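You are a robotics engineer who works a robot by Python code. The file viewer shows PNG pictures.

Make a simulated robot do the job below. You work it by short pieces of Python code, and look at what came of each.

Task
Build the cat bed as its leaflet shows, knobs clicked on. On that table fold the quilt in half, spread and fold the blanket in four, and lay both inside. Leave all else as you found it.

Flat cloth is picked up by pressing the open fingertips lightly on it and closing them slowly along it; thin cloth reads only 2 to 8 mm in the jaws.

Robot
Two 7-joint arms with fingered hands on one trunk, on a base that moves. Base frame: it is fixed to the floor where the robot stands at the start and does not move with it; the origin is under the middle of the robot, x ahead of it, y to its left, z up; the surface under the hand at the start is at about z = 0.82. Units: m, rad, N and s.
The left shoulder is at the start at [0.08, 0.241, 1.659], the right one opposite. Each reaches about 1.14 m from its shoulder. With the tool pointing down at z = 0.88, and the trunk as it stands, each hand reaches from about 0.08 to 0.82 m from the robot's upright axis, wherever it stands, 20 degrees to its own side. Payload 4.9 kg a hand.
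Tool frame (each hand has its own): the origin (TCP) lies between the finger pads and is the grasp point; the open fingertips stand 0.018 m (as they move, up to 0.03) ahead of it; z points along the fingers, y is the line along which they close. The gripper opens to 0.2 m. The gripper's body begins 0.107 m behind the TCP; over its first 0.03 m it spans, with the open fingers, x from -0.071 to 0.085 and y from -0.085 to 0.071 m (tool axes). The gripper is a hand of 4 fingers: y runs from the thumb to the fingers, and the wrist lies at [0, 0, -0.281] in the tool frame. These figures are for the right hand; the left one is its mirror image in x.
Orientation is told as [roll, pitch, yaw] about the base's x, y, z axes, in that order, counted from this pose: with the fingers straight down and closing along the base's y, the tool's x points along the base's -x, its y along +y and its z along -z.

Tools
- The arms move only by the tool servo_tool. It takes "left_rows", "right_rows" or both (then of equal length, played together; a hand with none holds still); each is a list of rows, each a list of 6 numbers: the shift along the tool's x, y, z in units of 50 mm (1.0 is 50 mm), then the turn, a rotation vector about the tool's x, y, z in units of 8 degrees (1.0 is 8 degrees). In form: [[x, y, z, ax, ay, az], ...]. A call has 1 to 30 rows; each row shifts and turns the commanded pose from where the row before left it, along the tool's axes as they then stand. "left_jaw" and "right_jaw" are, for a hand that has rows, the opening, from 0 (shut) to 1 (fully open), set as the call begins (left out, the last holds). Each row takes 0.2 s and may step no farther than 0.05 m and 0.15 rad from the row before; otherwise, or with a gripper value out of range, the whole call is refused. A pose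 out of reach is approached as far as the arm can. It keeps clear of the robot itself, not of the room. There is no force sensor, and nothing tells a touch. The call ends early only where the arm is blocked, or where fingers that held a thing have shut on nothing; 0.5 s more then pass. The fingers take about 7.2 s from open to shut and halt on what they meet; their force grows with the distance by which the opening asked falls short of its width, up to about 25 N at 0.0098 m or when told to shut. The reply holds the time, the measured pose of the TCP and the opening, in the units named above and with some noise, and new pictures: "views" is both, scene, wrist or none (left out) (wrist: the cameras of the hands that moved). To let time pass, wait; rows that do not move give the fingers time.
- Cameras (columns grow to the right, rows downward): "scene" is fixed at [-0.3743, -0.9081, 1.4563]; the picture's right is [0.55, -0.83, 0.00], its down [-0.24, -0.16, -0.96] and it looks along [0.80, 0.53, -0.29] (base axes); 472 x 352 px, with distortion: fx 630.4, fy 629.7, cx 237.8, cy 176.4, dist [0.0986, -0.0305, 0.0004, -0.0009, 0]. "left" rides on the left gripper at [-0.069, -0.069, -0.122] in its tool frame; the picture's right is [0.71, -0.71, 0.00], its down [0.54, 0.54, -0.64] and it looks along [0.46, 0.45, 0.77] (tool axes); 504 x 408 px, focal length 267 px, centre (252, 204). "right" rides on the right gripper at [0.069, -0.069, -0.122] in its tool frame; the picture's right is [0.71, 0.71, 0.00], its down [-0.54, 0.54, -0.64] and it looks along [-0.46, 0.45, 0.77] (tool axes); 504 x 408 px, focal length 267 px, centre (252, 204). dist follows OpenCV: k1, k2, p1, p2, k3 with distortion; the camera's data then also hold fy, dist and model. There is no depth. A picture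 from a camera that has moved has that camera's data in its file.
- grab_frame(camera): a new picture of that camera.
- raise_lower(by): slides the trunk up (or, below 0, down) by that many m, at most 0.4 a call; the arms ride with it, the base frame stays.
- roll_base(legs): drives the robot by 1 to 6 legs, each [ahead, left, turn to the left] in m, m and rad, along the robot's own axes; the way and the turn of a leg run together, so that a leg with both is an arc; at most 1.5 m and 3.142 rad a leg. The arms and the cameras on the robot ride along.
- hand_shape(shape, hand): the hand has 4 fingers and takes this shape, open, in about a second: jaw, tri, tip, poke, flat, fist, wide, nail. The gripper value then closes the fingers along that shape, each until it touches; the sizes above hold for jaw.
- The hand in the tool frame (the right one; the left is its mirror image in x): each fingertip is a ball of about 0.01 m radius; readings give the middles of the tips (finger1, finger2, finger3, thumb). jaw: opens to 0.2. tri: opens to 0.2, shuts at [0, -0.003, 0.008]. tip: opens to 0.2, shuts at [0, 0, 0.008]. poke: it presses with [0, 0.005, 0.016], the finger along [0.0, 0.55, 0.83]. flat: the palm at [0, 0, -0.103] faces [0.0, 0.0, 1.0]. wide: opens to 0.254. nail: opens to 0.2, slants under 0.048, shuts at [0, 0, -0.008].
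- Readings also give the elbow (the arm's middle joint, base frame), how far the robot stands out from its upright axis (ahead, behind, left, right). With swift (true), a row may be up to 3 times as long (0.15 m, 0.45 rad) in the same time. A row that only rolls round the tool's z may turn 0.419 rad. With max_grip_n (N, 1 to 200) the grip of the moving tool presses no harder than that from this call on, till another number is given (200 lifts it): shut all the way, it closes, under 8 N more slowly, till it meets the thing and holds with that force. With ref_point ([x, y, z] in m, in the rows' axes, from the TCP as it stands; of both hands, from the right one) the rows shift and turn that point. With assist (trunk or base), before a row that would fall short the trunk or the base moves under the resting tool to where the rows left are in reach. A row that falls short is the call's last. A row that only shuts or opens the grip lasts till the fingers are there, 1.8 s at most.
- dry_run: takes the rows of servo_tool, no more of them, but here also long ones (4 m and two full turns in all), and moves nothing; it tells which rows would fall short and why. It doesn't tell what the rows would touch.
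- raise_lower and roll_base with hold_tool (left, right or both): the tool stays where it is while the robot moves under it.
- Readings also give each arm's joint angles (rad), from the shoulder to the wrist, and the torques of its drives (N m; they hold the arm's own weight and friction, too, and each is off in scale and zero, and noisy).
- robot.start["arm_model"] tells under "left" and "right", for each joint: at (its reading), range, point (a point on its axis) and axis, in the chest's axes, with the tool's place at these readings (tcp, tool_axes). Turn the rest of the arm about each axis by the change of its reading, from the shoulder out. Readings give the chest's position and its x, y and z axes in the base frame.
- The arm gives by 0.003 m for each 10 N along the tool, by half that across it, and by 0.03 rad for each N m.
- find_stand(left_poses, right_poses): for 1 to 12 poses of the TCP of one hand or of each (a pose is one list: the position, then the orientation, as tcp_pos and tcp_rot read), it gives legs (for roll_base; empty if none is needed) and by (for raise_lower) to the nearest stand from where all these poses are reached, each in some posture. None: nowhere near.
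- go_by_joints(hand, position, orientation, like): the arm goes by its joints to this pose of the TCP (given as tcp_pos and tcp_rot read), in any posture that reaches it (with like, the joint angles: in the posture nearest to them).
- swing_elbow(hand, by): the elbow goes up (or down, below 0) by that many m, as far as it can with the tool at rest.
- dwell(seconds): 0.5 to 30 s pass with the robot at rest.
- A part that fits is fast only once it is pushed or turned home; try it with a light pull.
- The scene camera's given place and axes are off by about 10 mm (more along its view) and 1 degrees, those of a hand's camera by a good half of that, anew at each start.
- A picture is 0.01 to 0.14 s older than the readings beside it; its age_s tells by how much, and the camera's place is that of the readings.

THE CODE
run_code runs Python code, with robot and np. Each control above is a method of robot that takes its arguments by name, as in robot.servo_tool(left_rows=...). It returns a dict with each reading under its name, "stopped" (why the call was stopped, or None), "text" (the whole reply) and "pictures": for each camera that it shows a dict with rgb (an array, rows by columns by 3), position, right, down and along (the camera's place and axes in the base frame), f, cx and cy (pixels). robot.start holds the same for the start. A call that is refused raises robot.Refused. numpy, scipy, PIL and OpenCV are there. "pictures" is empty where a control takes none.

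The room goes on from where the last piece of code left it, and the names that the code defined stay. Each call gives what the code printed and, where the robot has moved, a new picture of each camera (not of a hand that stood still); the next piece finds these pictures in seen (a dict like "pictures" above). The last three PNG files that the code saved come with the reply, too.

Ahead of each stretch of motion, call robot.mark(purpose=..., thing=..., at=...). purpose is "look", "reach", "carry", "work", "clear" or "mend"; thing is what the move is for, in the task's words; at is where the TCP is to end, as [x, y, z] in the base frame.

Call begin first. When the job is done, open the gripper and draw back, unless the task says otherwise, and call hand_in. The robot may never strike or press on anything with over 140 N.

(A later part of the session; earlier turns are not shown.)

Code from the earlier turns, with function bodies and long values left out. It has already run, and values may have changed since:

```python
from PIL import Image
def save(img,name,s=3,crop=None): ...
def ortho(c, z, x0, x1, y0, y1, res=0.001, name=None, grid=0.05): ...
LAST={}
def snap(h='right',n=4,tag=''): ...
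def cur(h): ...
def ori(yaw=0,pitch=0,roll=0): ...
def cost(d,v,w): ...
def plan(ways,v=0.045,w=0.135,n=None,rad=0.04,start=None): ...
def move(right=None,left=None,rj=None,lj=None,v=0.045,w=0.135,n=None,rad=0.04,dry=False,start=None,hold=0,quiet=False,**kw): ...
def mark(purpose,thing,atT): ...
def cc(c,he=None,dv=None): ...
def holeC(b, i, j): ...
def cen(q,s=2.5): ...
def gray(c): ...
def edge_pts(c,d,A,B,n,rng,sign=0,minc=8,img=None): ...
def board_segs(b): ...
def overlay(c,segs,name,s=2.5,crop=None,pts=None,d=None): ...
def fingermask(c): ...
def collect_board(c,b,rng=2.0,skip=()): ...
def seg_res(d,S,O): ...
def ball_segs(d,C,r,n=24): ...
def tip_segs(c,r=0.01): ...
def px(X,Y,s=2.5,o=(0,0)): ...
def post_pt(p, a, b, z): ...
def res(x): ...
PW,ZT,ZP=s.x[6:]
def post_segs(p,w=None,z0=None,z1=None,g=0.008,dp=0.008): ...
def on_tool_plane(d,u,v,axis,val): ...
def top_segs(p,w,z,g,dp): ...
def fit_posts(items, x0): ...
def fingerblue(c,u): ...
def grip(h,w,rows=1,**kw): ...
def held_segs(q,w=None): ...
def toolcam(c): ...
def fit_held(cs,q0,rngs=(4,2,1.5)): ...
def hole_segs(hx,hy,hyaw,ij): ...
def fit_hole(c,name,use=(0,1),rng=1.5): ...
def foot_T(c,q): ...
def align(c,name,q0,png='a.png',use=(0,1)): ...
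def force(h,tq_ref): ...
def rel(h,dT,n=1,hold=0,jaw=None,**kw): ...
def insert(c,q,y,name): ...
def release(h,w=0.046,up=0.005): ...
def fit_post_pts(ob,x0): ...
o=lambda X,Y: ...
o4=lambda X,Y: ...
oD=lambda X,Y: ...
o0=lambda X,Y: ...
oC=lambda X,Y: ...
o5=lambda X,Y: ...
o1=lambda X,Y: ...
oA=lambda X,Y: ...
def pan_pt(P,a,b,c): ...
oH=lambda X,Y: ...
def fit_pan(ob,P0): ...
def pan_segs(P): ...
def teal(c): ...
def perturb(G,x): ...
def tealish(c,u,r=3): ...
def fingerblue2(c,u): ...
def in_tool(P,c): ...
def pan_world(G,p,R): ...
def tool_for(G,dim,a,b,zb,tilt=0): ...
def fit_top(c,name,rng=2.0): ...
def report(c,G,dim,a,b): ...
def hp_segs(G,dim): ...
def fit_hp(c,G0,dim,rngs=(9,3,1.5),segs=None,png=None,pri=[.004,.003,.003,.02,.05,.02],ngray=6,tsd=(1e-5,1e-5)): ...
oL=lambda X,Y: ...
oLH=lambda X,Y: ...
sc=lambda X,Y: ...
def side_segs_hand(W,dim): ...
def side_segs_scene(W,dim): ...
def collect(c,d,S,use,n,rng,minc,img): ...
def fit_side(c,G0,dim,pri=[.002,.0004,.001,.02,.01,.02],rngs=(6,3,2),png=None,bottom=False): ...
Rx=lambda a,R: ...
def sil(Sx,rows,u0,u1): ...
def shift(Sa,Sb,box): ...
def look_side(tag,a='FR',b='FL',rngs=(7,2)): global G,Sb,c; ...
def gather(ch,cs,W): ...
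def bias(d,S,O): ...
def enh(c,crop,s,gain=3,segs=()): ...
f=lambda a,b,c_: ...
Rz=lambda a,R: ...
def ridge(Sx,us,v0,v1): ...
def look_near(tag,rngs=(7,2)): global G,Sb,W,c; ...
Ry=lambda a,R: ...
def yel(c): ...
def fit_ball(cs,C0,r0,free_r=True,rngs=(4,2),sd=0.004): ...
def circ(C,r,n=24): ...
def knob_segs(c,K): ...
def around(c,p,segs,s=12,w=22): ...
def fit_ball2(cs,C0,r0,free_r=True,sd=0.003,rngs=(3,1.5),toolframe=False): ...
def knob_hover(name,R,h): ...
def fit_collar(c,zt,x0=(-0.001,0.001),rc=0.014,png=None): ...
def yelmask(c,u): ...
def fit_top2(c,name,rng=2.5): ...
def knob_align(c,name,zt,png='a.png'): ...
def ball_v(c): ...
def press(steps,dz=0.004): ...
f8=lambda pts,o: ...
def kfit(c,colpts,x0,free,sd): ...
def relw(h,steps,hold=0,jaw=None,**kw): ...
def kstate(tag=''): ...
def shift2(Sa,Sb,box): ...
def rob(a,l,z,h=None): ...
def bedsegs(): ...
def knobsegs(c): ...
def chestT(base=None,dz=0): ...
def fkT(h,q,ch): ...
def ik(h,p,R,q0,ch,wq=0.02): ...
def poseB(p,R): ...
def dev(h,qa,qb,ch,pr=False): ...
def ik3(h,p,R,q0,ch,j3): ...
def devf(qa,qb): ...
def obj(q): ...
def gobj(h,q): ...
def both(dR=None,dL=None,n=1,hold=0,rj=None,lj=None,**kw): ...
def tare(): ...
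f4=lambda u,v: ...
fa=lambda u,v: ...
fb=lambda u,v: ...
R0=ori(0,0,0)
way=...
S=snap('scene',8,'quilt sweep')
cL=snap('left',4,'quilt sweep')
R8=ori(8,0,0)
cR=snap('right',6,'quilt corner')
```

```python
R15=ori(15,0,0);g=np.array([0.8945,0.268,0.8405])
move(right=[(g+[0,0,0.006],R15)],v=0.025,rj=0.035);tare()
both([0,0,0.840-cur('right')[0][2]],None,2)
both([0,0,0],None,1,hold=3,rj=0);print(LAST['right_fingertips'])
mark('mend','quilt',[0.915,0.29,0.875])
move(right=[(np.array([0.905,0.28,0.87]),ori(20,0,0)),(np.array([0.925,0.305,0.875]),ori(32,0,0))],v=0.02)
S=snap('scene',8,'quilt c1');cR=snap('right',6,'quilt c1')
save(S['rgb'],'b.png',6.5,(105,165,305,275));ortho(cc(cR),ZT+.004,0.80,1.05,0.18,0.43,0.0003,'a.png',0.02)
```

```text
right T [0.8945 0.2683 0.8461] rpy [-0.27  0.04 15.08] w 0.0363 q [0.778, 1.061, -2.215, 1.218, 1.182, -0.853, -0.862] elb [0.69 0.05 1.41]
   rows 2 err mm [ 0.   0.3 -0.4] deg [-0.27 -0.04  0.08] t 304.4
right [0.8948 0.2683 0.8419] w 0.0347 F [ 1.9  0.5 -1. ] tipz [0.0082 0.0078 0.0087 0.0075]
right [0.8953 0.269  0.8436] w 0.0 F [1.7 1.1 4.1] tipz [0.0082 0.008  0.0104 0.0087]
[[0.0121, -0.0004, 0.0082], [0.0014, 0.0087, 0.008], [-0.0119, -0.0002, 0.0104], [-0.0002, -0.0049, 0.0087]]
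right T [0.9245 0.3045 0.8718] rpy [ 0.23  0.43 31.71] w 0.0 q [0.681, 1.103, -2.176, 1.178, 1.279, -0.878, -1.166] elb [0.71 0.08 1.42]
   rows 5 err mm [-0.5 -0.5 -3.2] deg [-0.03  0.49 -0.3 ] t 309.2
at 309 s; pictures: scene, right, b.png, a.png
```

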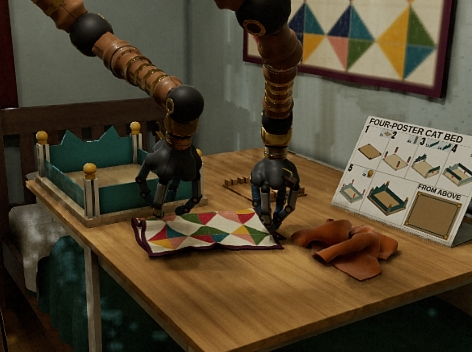

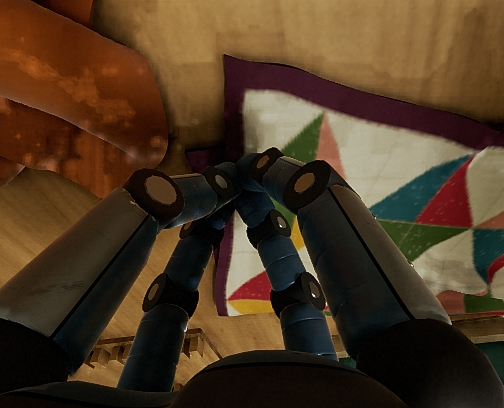

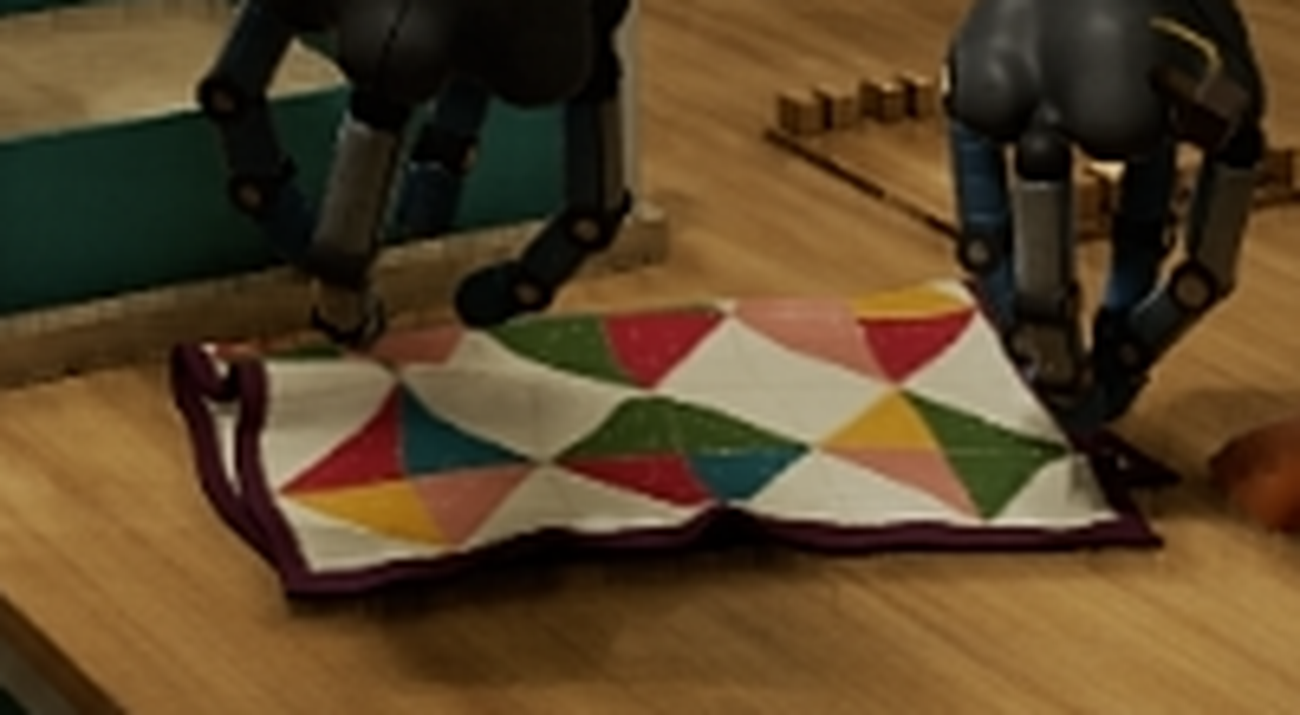

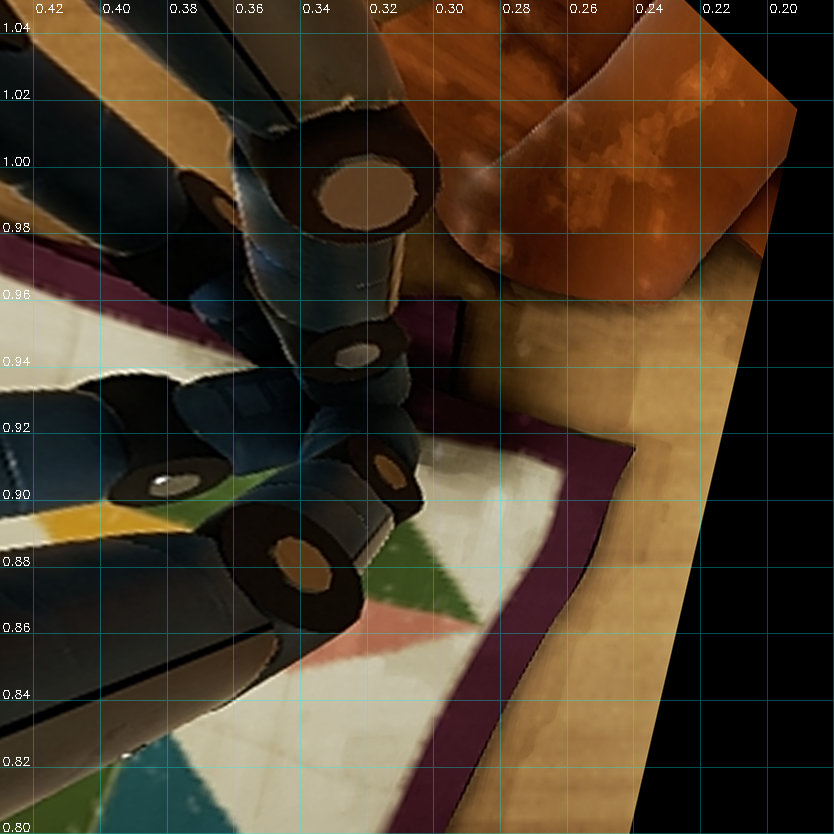

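```python
R19=ori(19,0,0);g=np.array([0.867,0.244,0.8405])
mark('mend','quilt',g)
move(right=[(g+[0,0,0.025],R19)],rj=0.066,n=11);
move(right=[(g+[0,0,0.006],R19)],v=0.025);tare()
both([0,0,0.8392-cur('right')[0][2]],None,2)
c0=snap('right',3,'')
both([0.004,0.009,0],None,7,hold=3,rj=0);print(LAST['right_fingertips'])
cR=snap('right',4,'quilt c2');save(np.hstack([c0['rgb'][60:290,120:370],cR['rgb'][60:290,120:370]]),'a.png',2.6)
```

```text
right T [0.8675 0.2431 0.8656] rpy [ 0.08 -0.24 19.17] w 0.0667 q [0.906, 1.084, -2.232, 1.372, 1.096, -0.892, -0.892] elb [0.66 0.   1.42]
   rows 11 err mm [ 0.5 -0.9  0.1] deg [ 0.15 -0.2   0.17] t 311.9
right T [0.8665 0.2441 0.8456] rpy [ 0.11 -0.16 19.16] w 0.0667 q [0.89, 1.049, -2.232, 1.314, 1.096, -0.871, -0.915] elb [0.66 0.01 1.4 ]
   rows 1 err mm [-0.5  0.1 -0.9] deg [ 0.15 -0.11  0.16] t 312.5
right [0.8672 0.2442 0.8419] w 0.0667 F [-0.5  1.2  3.3] tipz [0.0096 0.0075 0.0075 0.0082]
right [0.8713 0.2543 0.8429] w 0.0082 F [0.2 2.7 6.8] tipz [0.0091 0.009  0.0071 0.0083]
[[0.0131, 0.0002, 0.0091], [0.0014, 0.0163, 0.009], [-0.0187, -0.0007, 0.0071], [-0.0002, -0.0133, 0.0083]]
at 316 s; pictures: scene, right, a.png
```

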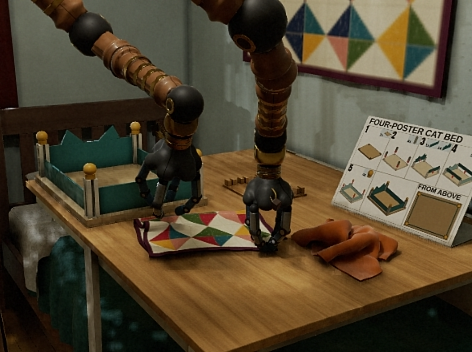

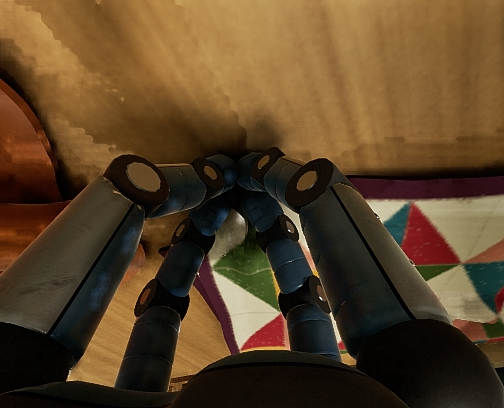

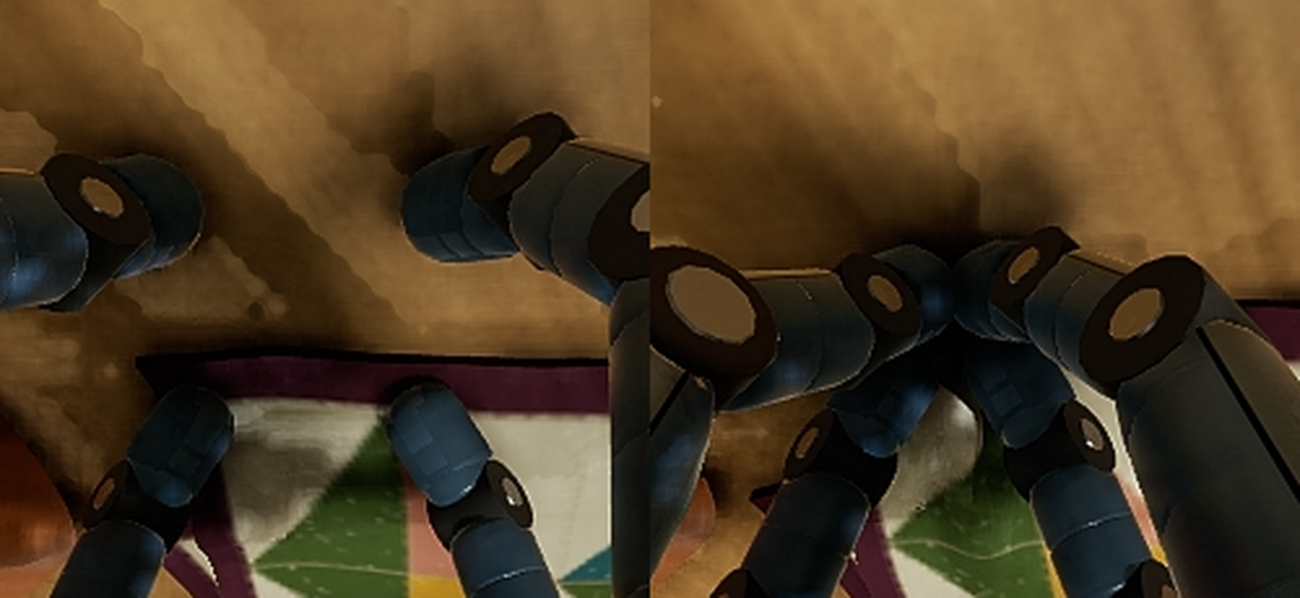

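```python
R43=ori(43,0,0)
mark('mend','quilt',[0.907,0.301,0.85])
move(right=[(np.array([0.88,0.265,0.868]),ori(26,0,0)),(np.array([0.903,0.295,0.868]),ori(40,0,0)),(np.array([0.907,0.301,0.851]),R43)],v=0.02,rad=0.012)
S=snap('scene',8,'quilt c3');cR=snap('right',6,'quilt c3')
save(S['rgb'],'b.png',6.5,(105,165,305,275));ortho(cc(cR),ZT+.004,0.76,1.02,0.2,0.43,0.0003,'a.png',0.02)
```

```text
right T [0.9063 0.2988 0.8481] rpy [-0.24  0.13 42.85] w 0.0 q [0.7, 1.061, -2.194, 1.173, 1.218, -0.853, -1.335] elb [0.7  0.07 1.41]
   rows 6 err mm [-0.7 -2.2 -2.9] deg [-0.26 -0.07 -0.15] t 317.6
at 318 s; pictures: scene, right, b.png, a.png
```

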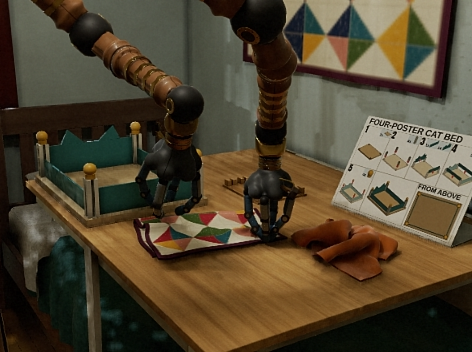

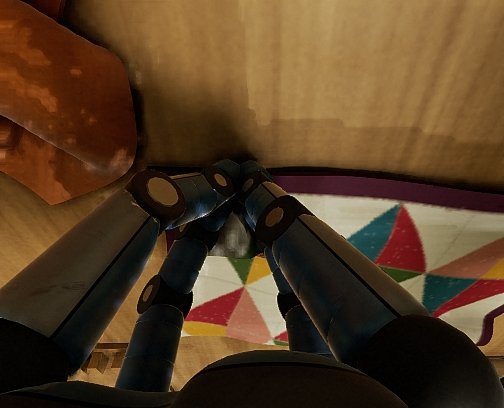

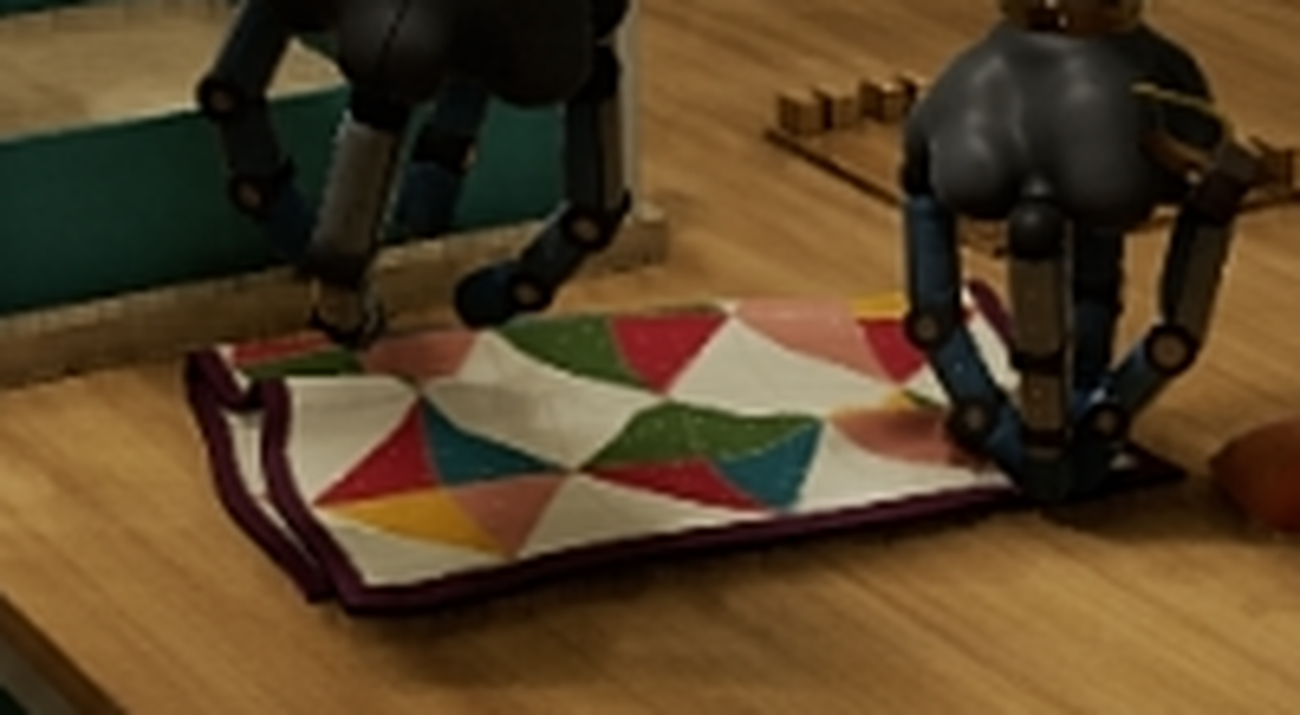

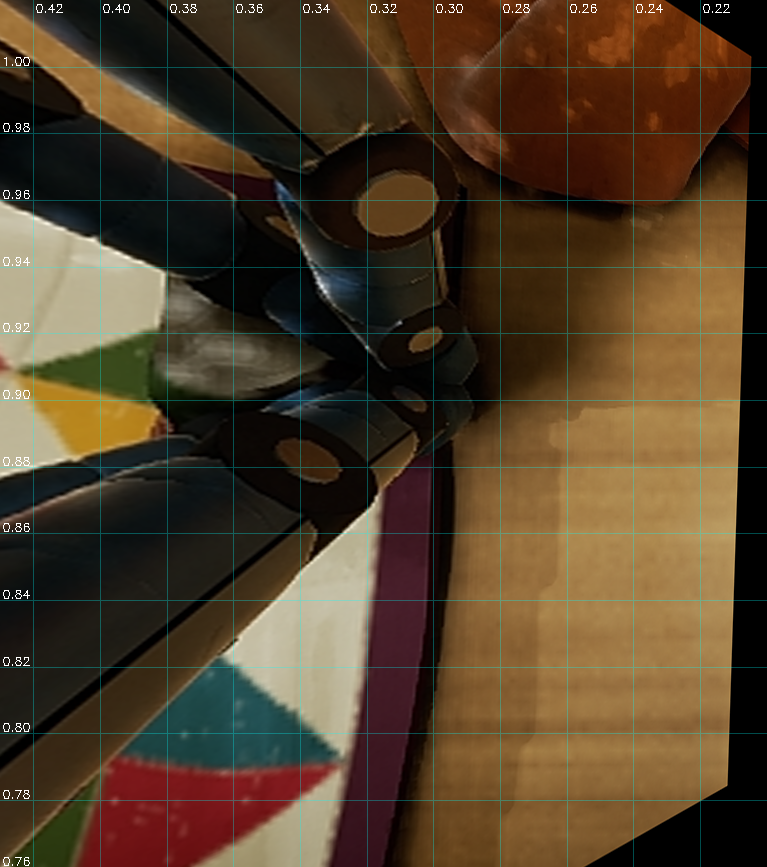

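```python
both([0,0,0.006],None,2,hold=4,rj=0.075)
move(right=[(np.array([0.915,0.285,0.895]),R43)],v=0.015)
S=snap('scene',8,'quilt c4');cR=snap('right',6,'quilt c4');cL=snap('left',4,'quilt c4')
save(S['rgb'],'b.png',6.5,(105,165,305,275))
Image.fromarray(np.hstack([ortho(cc(c_),ZT+.006,0.55,1.04,0.24,0.64,0.0008,None,0.05) for c_ in(S,cR,cL)])).save('a.png')
```

```text
right [0.9066 0.2992 0.8535] w 0.0745 F [-1.9  0.5  0.3] tipz [0.0081 0.0075 0.0079 0.0078]
right T [0.915  0.2849 0.8949] rpy [-0.25 -0.01 42.84] w 0.0749 q [0.766, 1.136, -2.182, 1.299, 1.216, -0.909, -1.314] elb [0.7  0.04 1.44]
   rows 4 err mm [ 0.  -0.1 -0.1] deg [-0.17 -0.18 -0.16] t 320.1
at 320 s; pictures: scene, right, b.png, a.png
```

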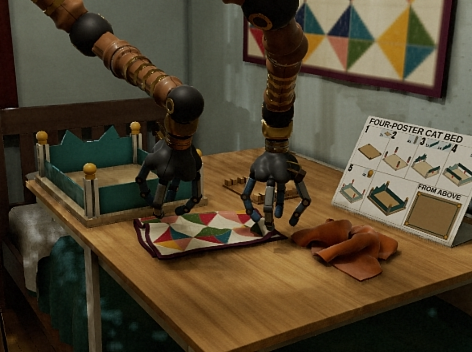

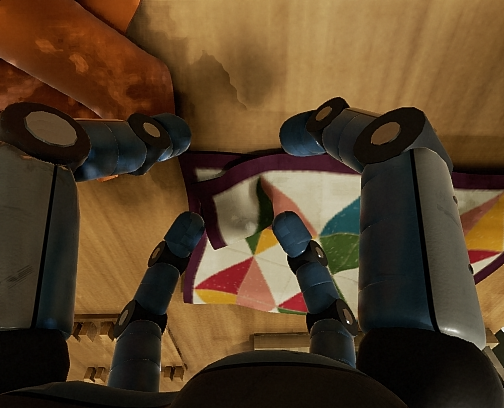

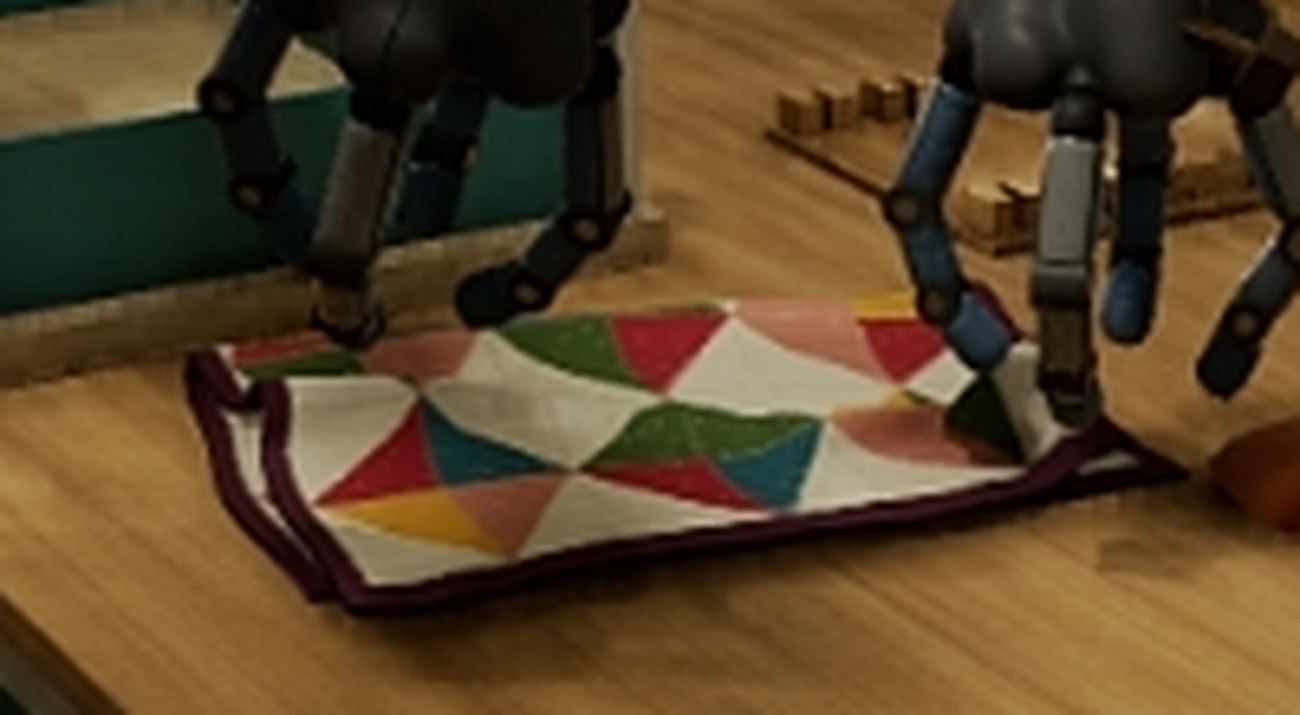

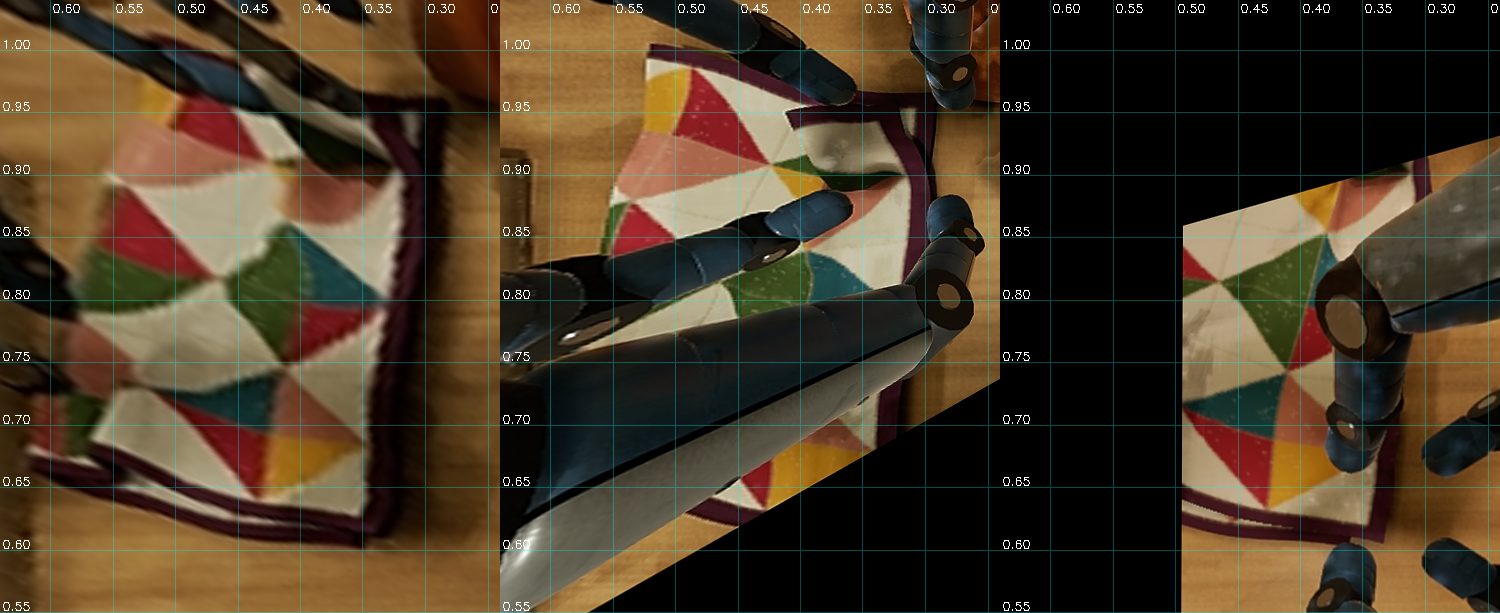

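```python
def edgegrip(P1,P2,inward):
    "TCP and opening that put the two inner tips on P1 and P2; inward: rough direction into the cloth"
    P1=np.array(P1,float);P2=np.array(P2,float);s=np.linalg.norm(P2-P1);e=(P2-P1)/s;nrm=np.array([-e[1],e[0]]);nrm*=np.sign(nrm@np.array(inward))
    return (P1+P2)/2-nrm*s/2,s*2**.5-0.02,np.degrees(np.arctan2(nrm[1],nrm[0]))
cF,wF,aF=edgegrip([0.941,0.324],[0.872,0.330],[0,1]);cN,wN,aN=edgegrip([0.627,0.373],[0.695,0.359],[0,1]);print(cF,wF,aF,cN,wN,aN)
RF=ori(aF-45,0,0);RN=ori(aN+45,0,0)
mark('mend','quilt',np.r_[cF,0.844])
wr=[(np.r_[cF,0.875],RF),(np.r_[cF,0.853],RF)];wl=[(np.r_[cN,0.90],RN),(np.r_[cN,0.853],RN)]
r=move(right=wr,left=wl,dry=True)
if 'every row' in r['text']:
    move(right=wr,left=wl,rj=wF,lj=wN,v=0.03,rad=0.015);tare()
    both([0,0,0.8425-cur('right')[0][2]],[0,0,0.8425-cur('left')[0][2]],2)
    cR=snap('right',4,'');cL=snap('left',4,'');save(np.hstack([cR['rgb'][40:300,100:390],cL['rgb'][40:300,110:400]]),'a.png',2.3)
```

```text
[0.9035 0.2925] 0.077948966303887 85.03025927188969 [0.654 0.332] 0.07818350166906855 78.36636600105955
7 rows: every row is in reach
left fingertips at the last pose, as now bent (base frame): [[0.727, 0.081, 0.845], [0.699, 0.04, 0.845], [0.739, 0.012, 0.845], [0.767, 0.052, 0.845]]
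right fingertips at the last pose, as now bent (base frame): [[0.9, -0.101, 0.845], [0.931, -0.043, 0.845], [0.991, -0.074, 0.845], [0.958, -0.133, 0.845]]
right T [0.9037 0.2928 0.8529] rpy [ 0.18  0.22 40.01] w 0.0768 q [0.728, 1.065, -2.187, 1.197, 1.211, -0.867, -1.295] elb [0.7  0.06 1.41]
   rows 7 err mm [ 0.2  0.3 -0.1] deg [-0.    0.28 -0.02] t 321.9
left T [0.6541 0.3324 0.8526] rpy [ -0.21  -0.05 123.59] w 0.0772 q [-0.066, 0.7, -1.74, 1.25, 0.735, -1.22, -1.21] elb [0.54 0.69 1.3 ]
   rows 7 err mm [ 0.1  0.4 -0.4] deg [ 0.15 -0.15  0.22] t 321.9
right [0.9038 0.2935 0.8443] w 0.0768 F [-0.5  0.9  6.1] tipz [0.0083 0.0077 0.008  0.0083]
left [0.6543 0.332  0.8443] w 0.0776 F [-1.8  1.9  6. ] tipz [0.0077 0.0079 0.0078 0.008 ]
at 323 s; pictures: scene, right, left, a.png
```

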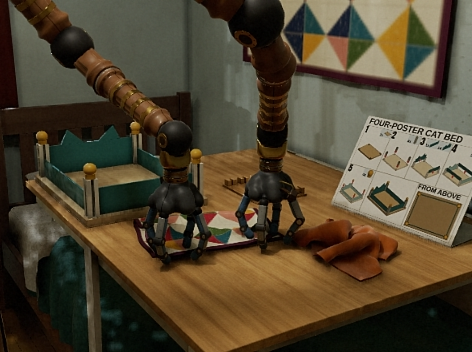

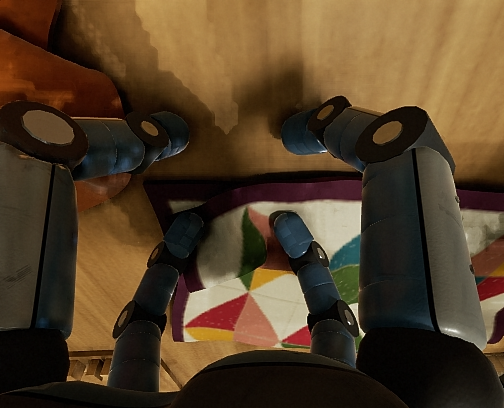

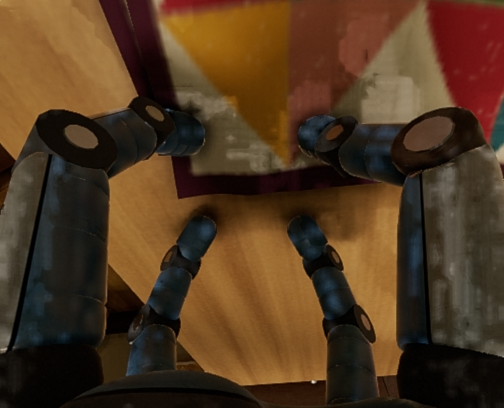

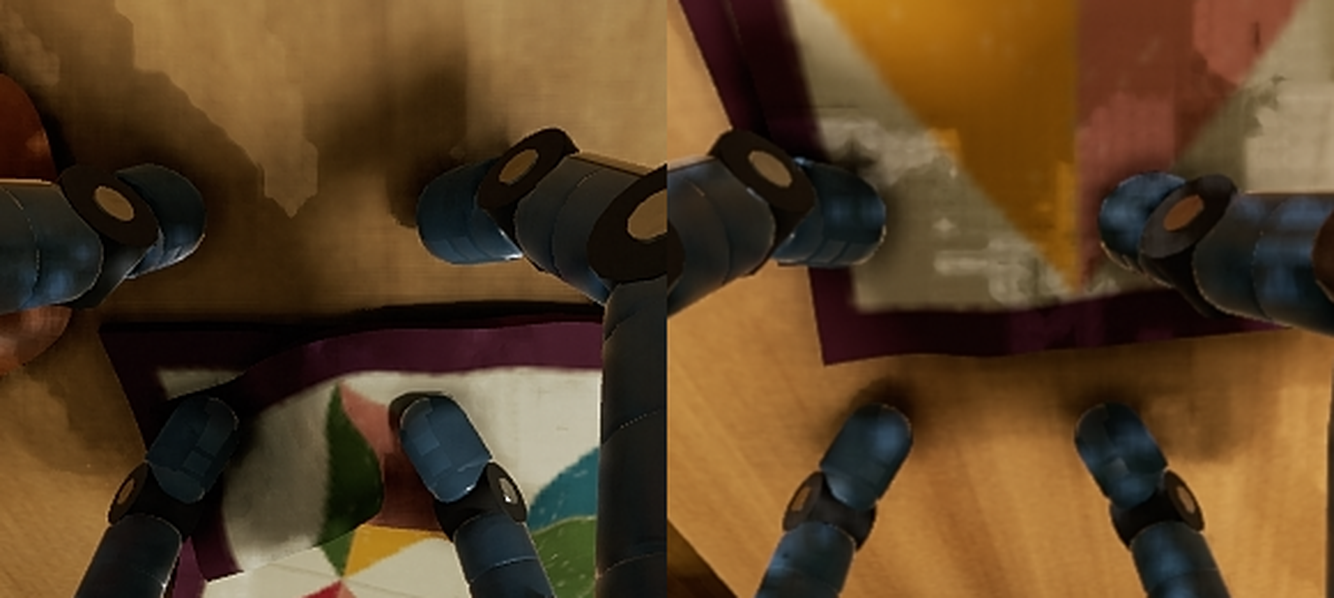

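```python
both([-0.018,0.016,0],[0.021,0.012,0],11,hold=4,rj=0,lj=0);print(LAST['right_fingertips'],LAST['left_fingertips'])
c0=snap('right',3,'');c1=snap('left',3,'')
pr,_=cur('right');pl,_=cur('left')
mark('mend','quilt',pr+[0,0.02,0.09])
move(right=[(pr+[0.003,0.02,0.09],RF)],left=[(pl+[-0.003,0.01,0.09],RN)],v=0.025)
S=snap('scene',8,'quilt m1');save(S['rgb'],'b.png',6.5,(105,150,305,275))
cR=snap('right',4,'');cL=snap('left',4,'');save(np.vstack([np.hstack([a['rgb'][70:280,100:390],b['rgb'][70:280,110:400]]) for a,b in((c0,c1),(cR,cL))]),'a.png',2.3)
```

```text
right [0.8843 0.3099 0.8441] w 0.0 F [-2.5 -0.   7.5] tipz [0.013  0.0076 0.0066 0.0084]
left [0.6758 0.3429 0.8443] w 0.0179 F [-0.9  0.4  5.2] tipz [0.0075 0.0078 0.0074 0.0051]
[[0.0104, 0.0013, 0.013], [-0.0001, 0.0229, 0.0076], [-0.012, -0.0018, 0.0066], [-0.0008, -0.0043, 0.0084]] [[-0.0173, 0.0001, 0.0075], [-0.0008, 0.0119, 0.0078], [0.0122, -0.0039, 0.0074], [-0.0001, -0.0168, 0.0051]]
right T [0.887  0.3293 0.9324] rpy [ 0.01  0.01 40.14] w 0.0 q [0.754, 1.182, -2.176, 1.459, 1.168, -0.969, -1.108] elb [0.71 0.04 1.46]
   rows 5 err mm [-0.2 -0.6 -1.7] deg [0.   0.01 0.11] t 327.8
left T [0.6729 0.3532 0.9332] rpy [  0.06   0.03 123.67] w 0.0179 q [0.07, 0.768, -1.756, 1.473, 0.768, -1.368, -1.192] elb [0.56 0.74 1.32]
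   rows 5 err mm [ 0.1  0.3 -1.1] deg [-0.05  0.03  0.31] t 327.8
at 328 s; pictures: scene, right, left, b.png, a.png
```

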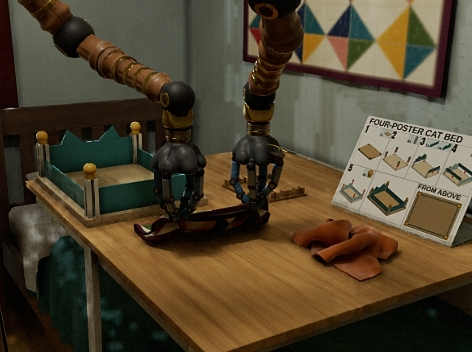

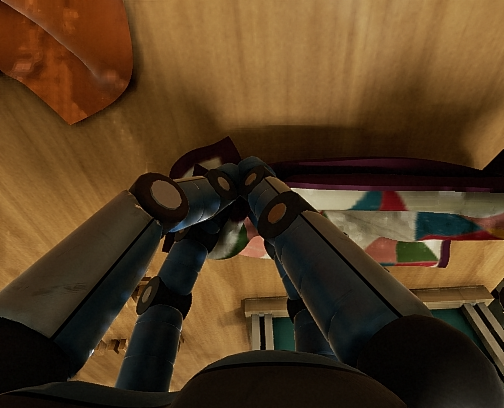

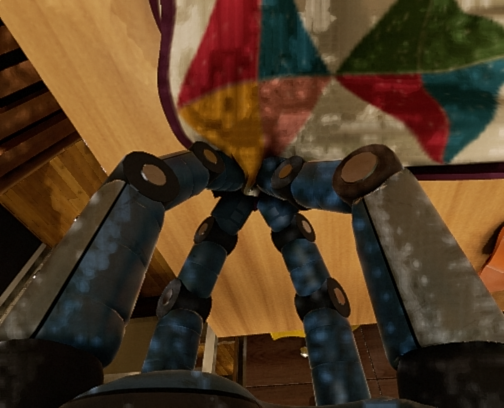

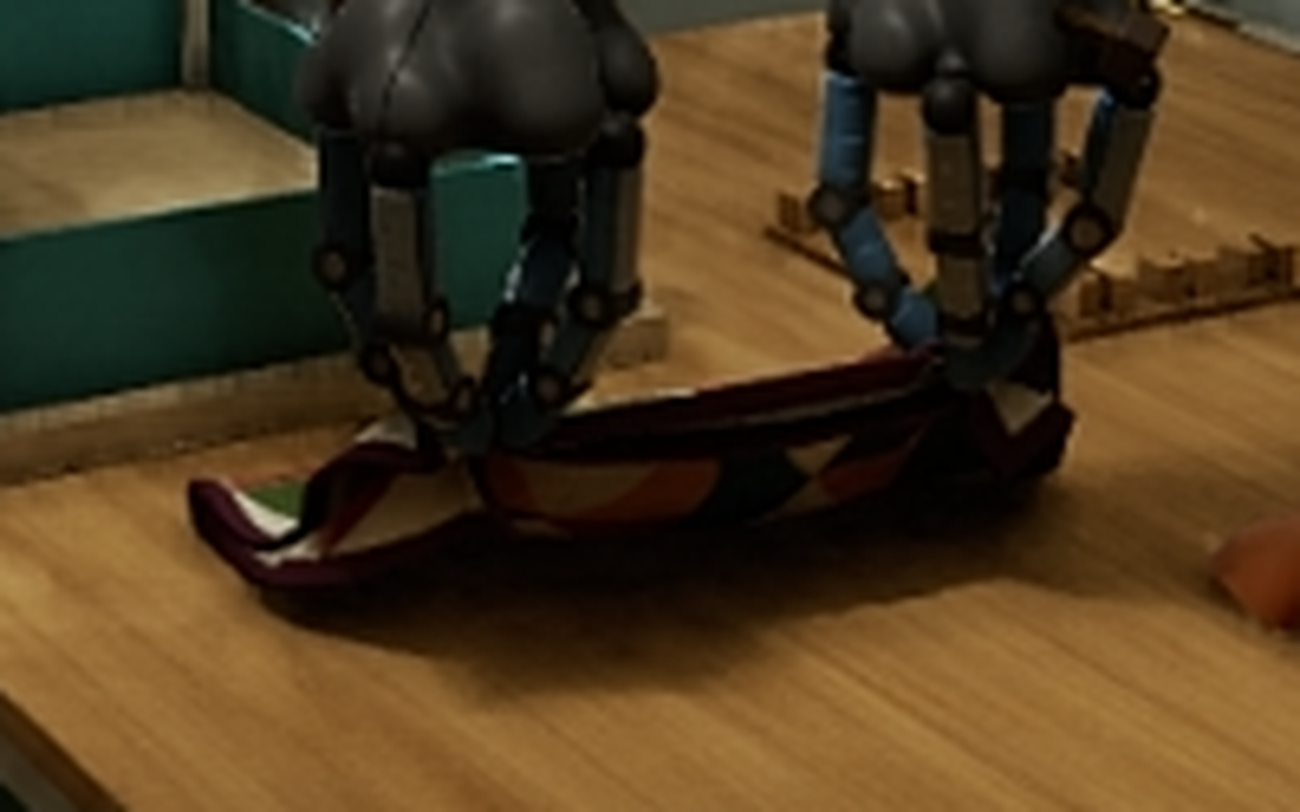

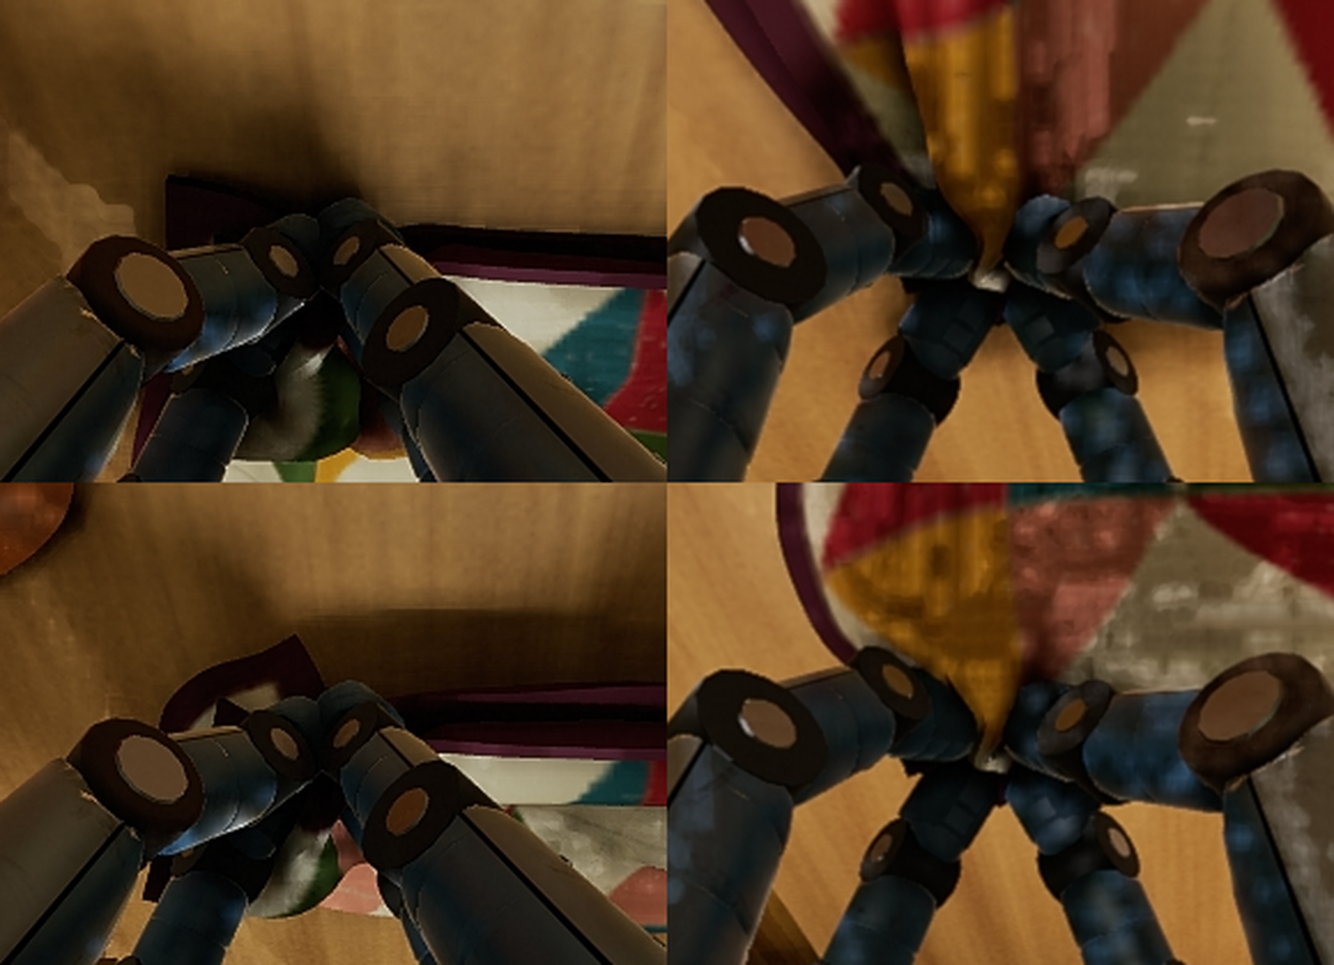

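```python
XF,XN=0.875,0.660
RF=ori(45,0,0);RN=ori(135,0,0)
wr=[(np.array([0.882,0.40,1.07]),RF),(np.array([XF,0.50,1.125]),RF),(np.array([XF,0.56,1.125]),RF)];wl=[(np.array([0.667,0.41,1.07]),RN),(np.array([XN,0.50,1.125]),RN),(np.array([XN,0.56,1.125]),RN)]
mark('mend','quilt',wr[-1][0]);move(right=wr,left=wl,v=0.022,hold=3)
S=snap('scene',8,'quilt m2');save(S['rgb'],'b.png',5.5,(80,70,300,260))
cR=snap('right',4,'');cL=snap('left',4,'');save(np.hstack([cR['rgb'],cL['rgb']]),'a.png',1.4)
```

```text
right T [0.8749 0.5615 1.1242] rpy [-0.33 -0.08 44.8 ] w 0.0 q [0.394, 1.372, -1.913, 1.583, 1.347, -1.239, -0.885] elb [0.78 0.18 1.55]
   rows 20 err mm [-0.1  1.5 -0.8] deg [-0.17 -0.29 -0.2 ] t 332.2
left T [0.6603 0.5612 1.1248] rpy [ -0.23   0.09 134.72] w 0.0179 q [0.684, 0.942, -1.843, 2.129, 0.894, -1.698, -1.079] elb [0.51 0.95 1.38]
   rows 20 err mm [ 0.3  1.2 -0.2] deg [ 0.1  -0.22 -0.28] t 332.2
at 334 s; pictures: scene, right, left, b.png, a.png
```

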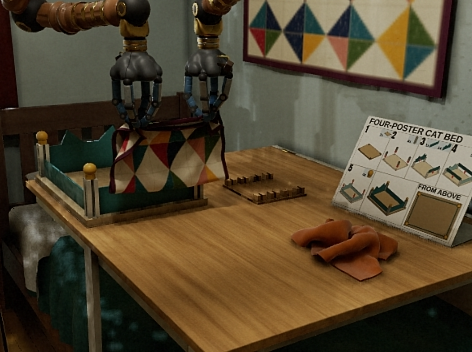

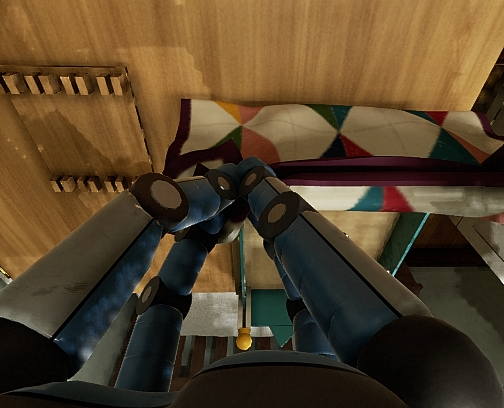

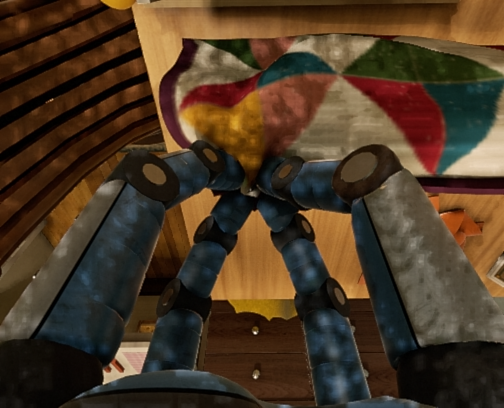

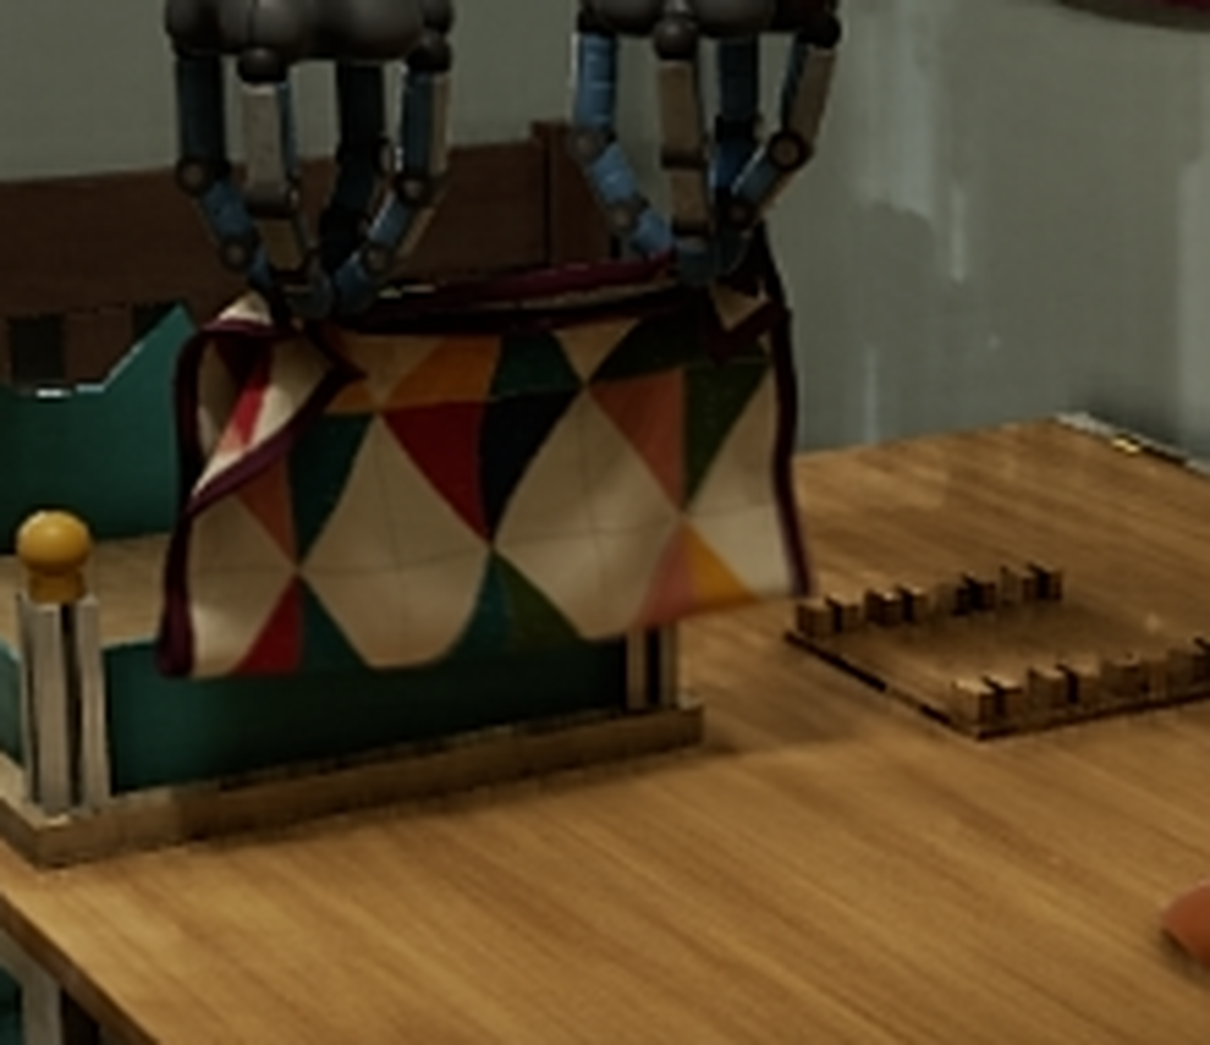

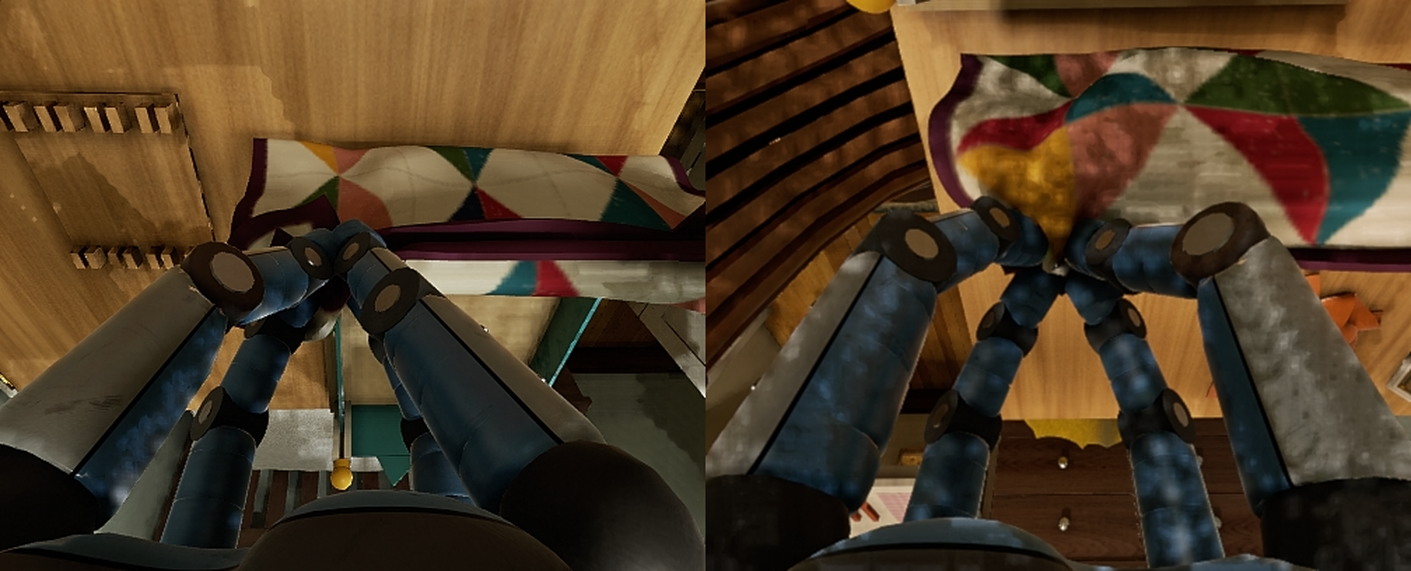

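```python
W=[(0.572,1.068),(0.52,1.012),(0.44,0.943),(0.368,0.885)]
wr=[(np.array([XF,y,z]),RF) for y,z in W];wl=[(np.array([XN,y,z]),RN) for y,z in W]
mark('mend','quilt',wr[-1][0]);move(right=wr,left=wl,v=0.022,rad=0.02)
S=snap('scene',8,'quilt m3');save(np.clip(S['rgb']*1.3,0,255),'b.png',7,(105,165,290,270))
cR=snap('right',4,'');cL=snap('left',4,'');save(np.clip(np.hstack([cR['rgb'],cL['rgb']])*1.4,0,255),'a.png',1.4)
```

```text
right T [0.8751 0.3675 0.8846] rpy [ 0.1  -0.01 45.39] w 0.0 q [0.649, 1.108, -2.19, 1.342, 1.157, -0.916, -1.171] elb [0.72 0.09 1.43]
   rows 17 err mm [ 0.1 -0.5 -0.4] deg [0.07 0.07 0.39] t 337.7
left T [0.6602 0.3676 0.885 ] rpy [ -0.07  -0.16 135.17] w 0.0179 q [0.105, 0.656, -1.731, 1.4, 0.665, -1.339, -1.072] elb [0.52 0.74 1.29]
   rows 17 err mm [ 0.2 -0.4  0. ] deg [0.16 0.06 0.17] t 337.7
at 338 s; pictures: scene, right, left, b.png, a.png
```

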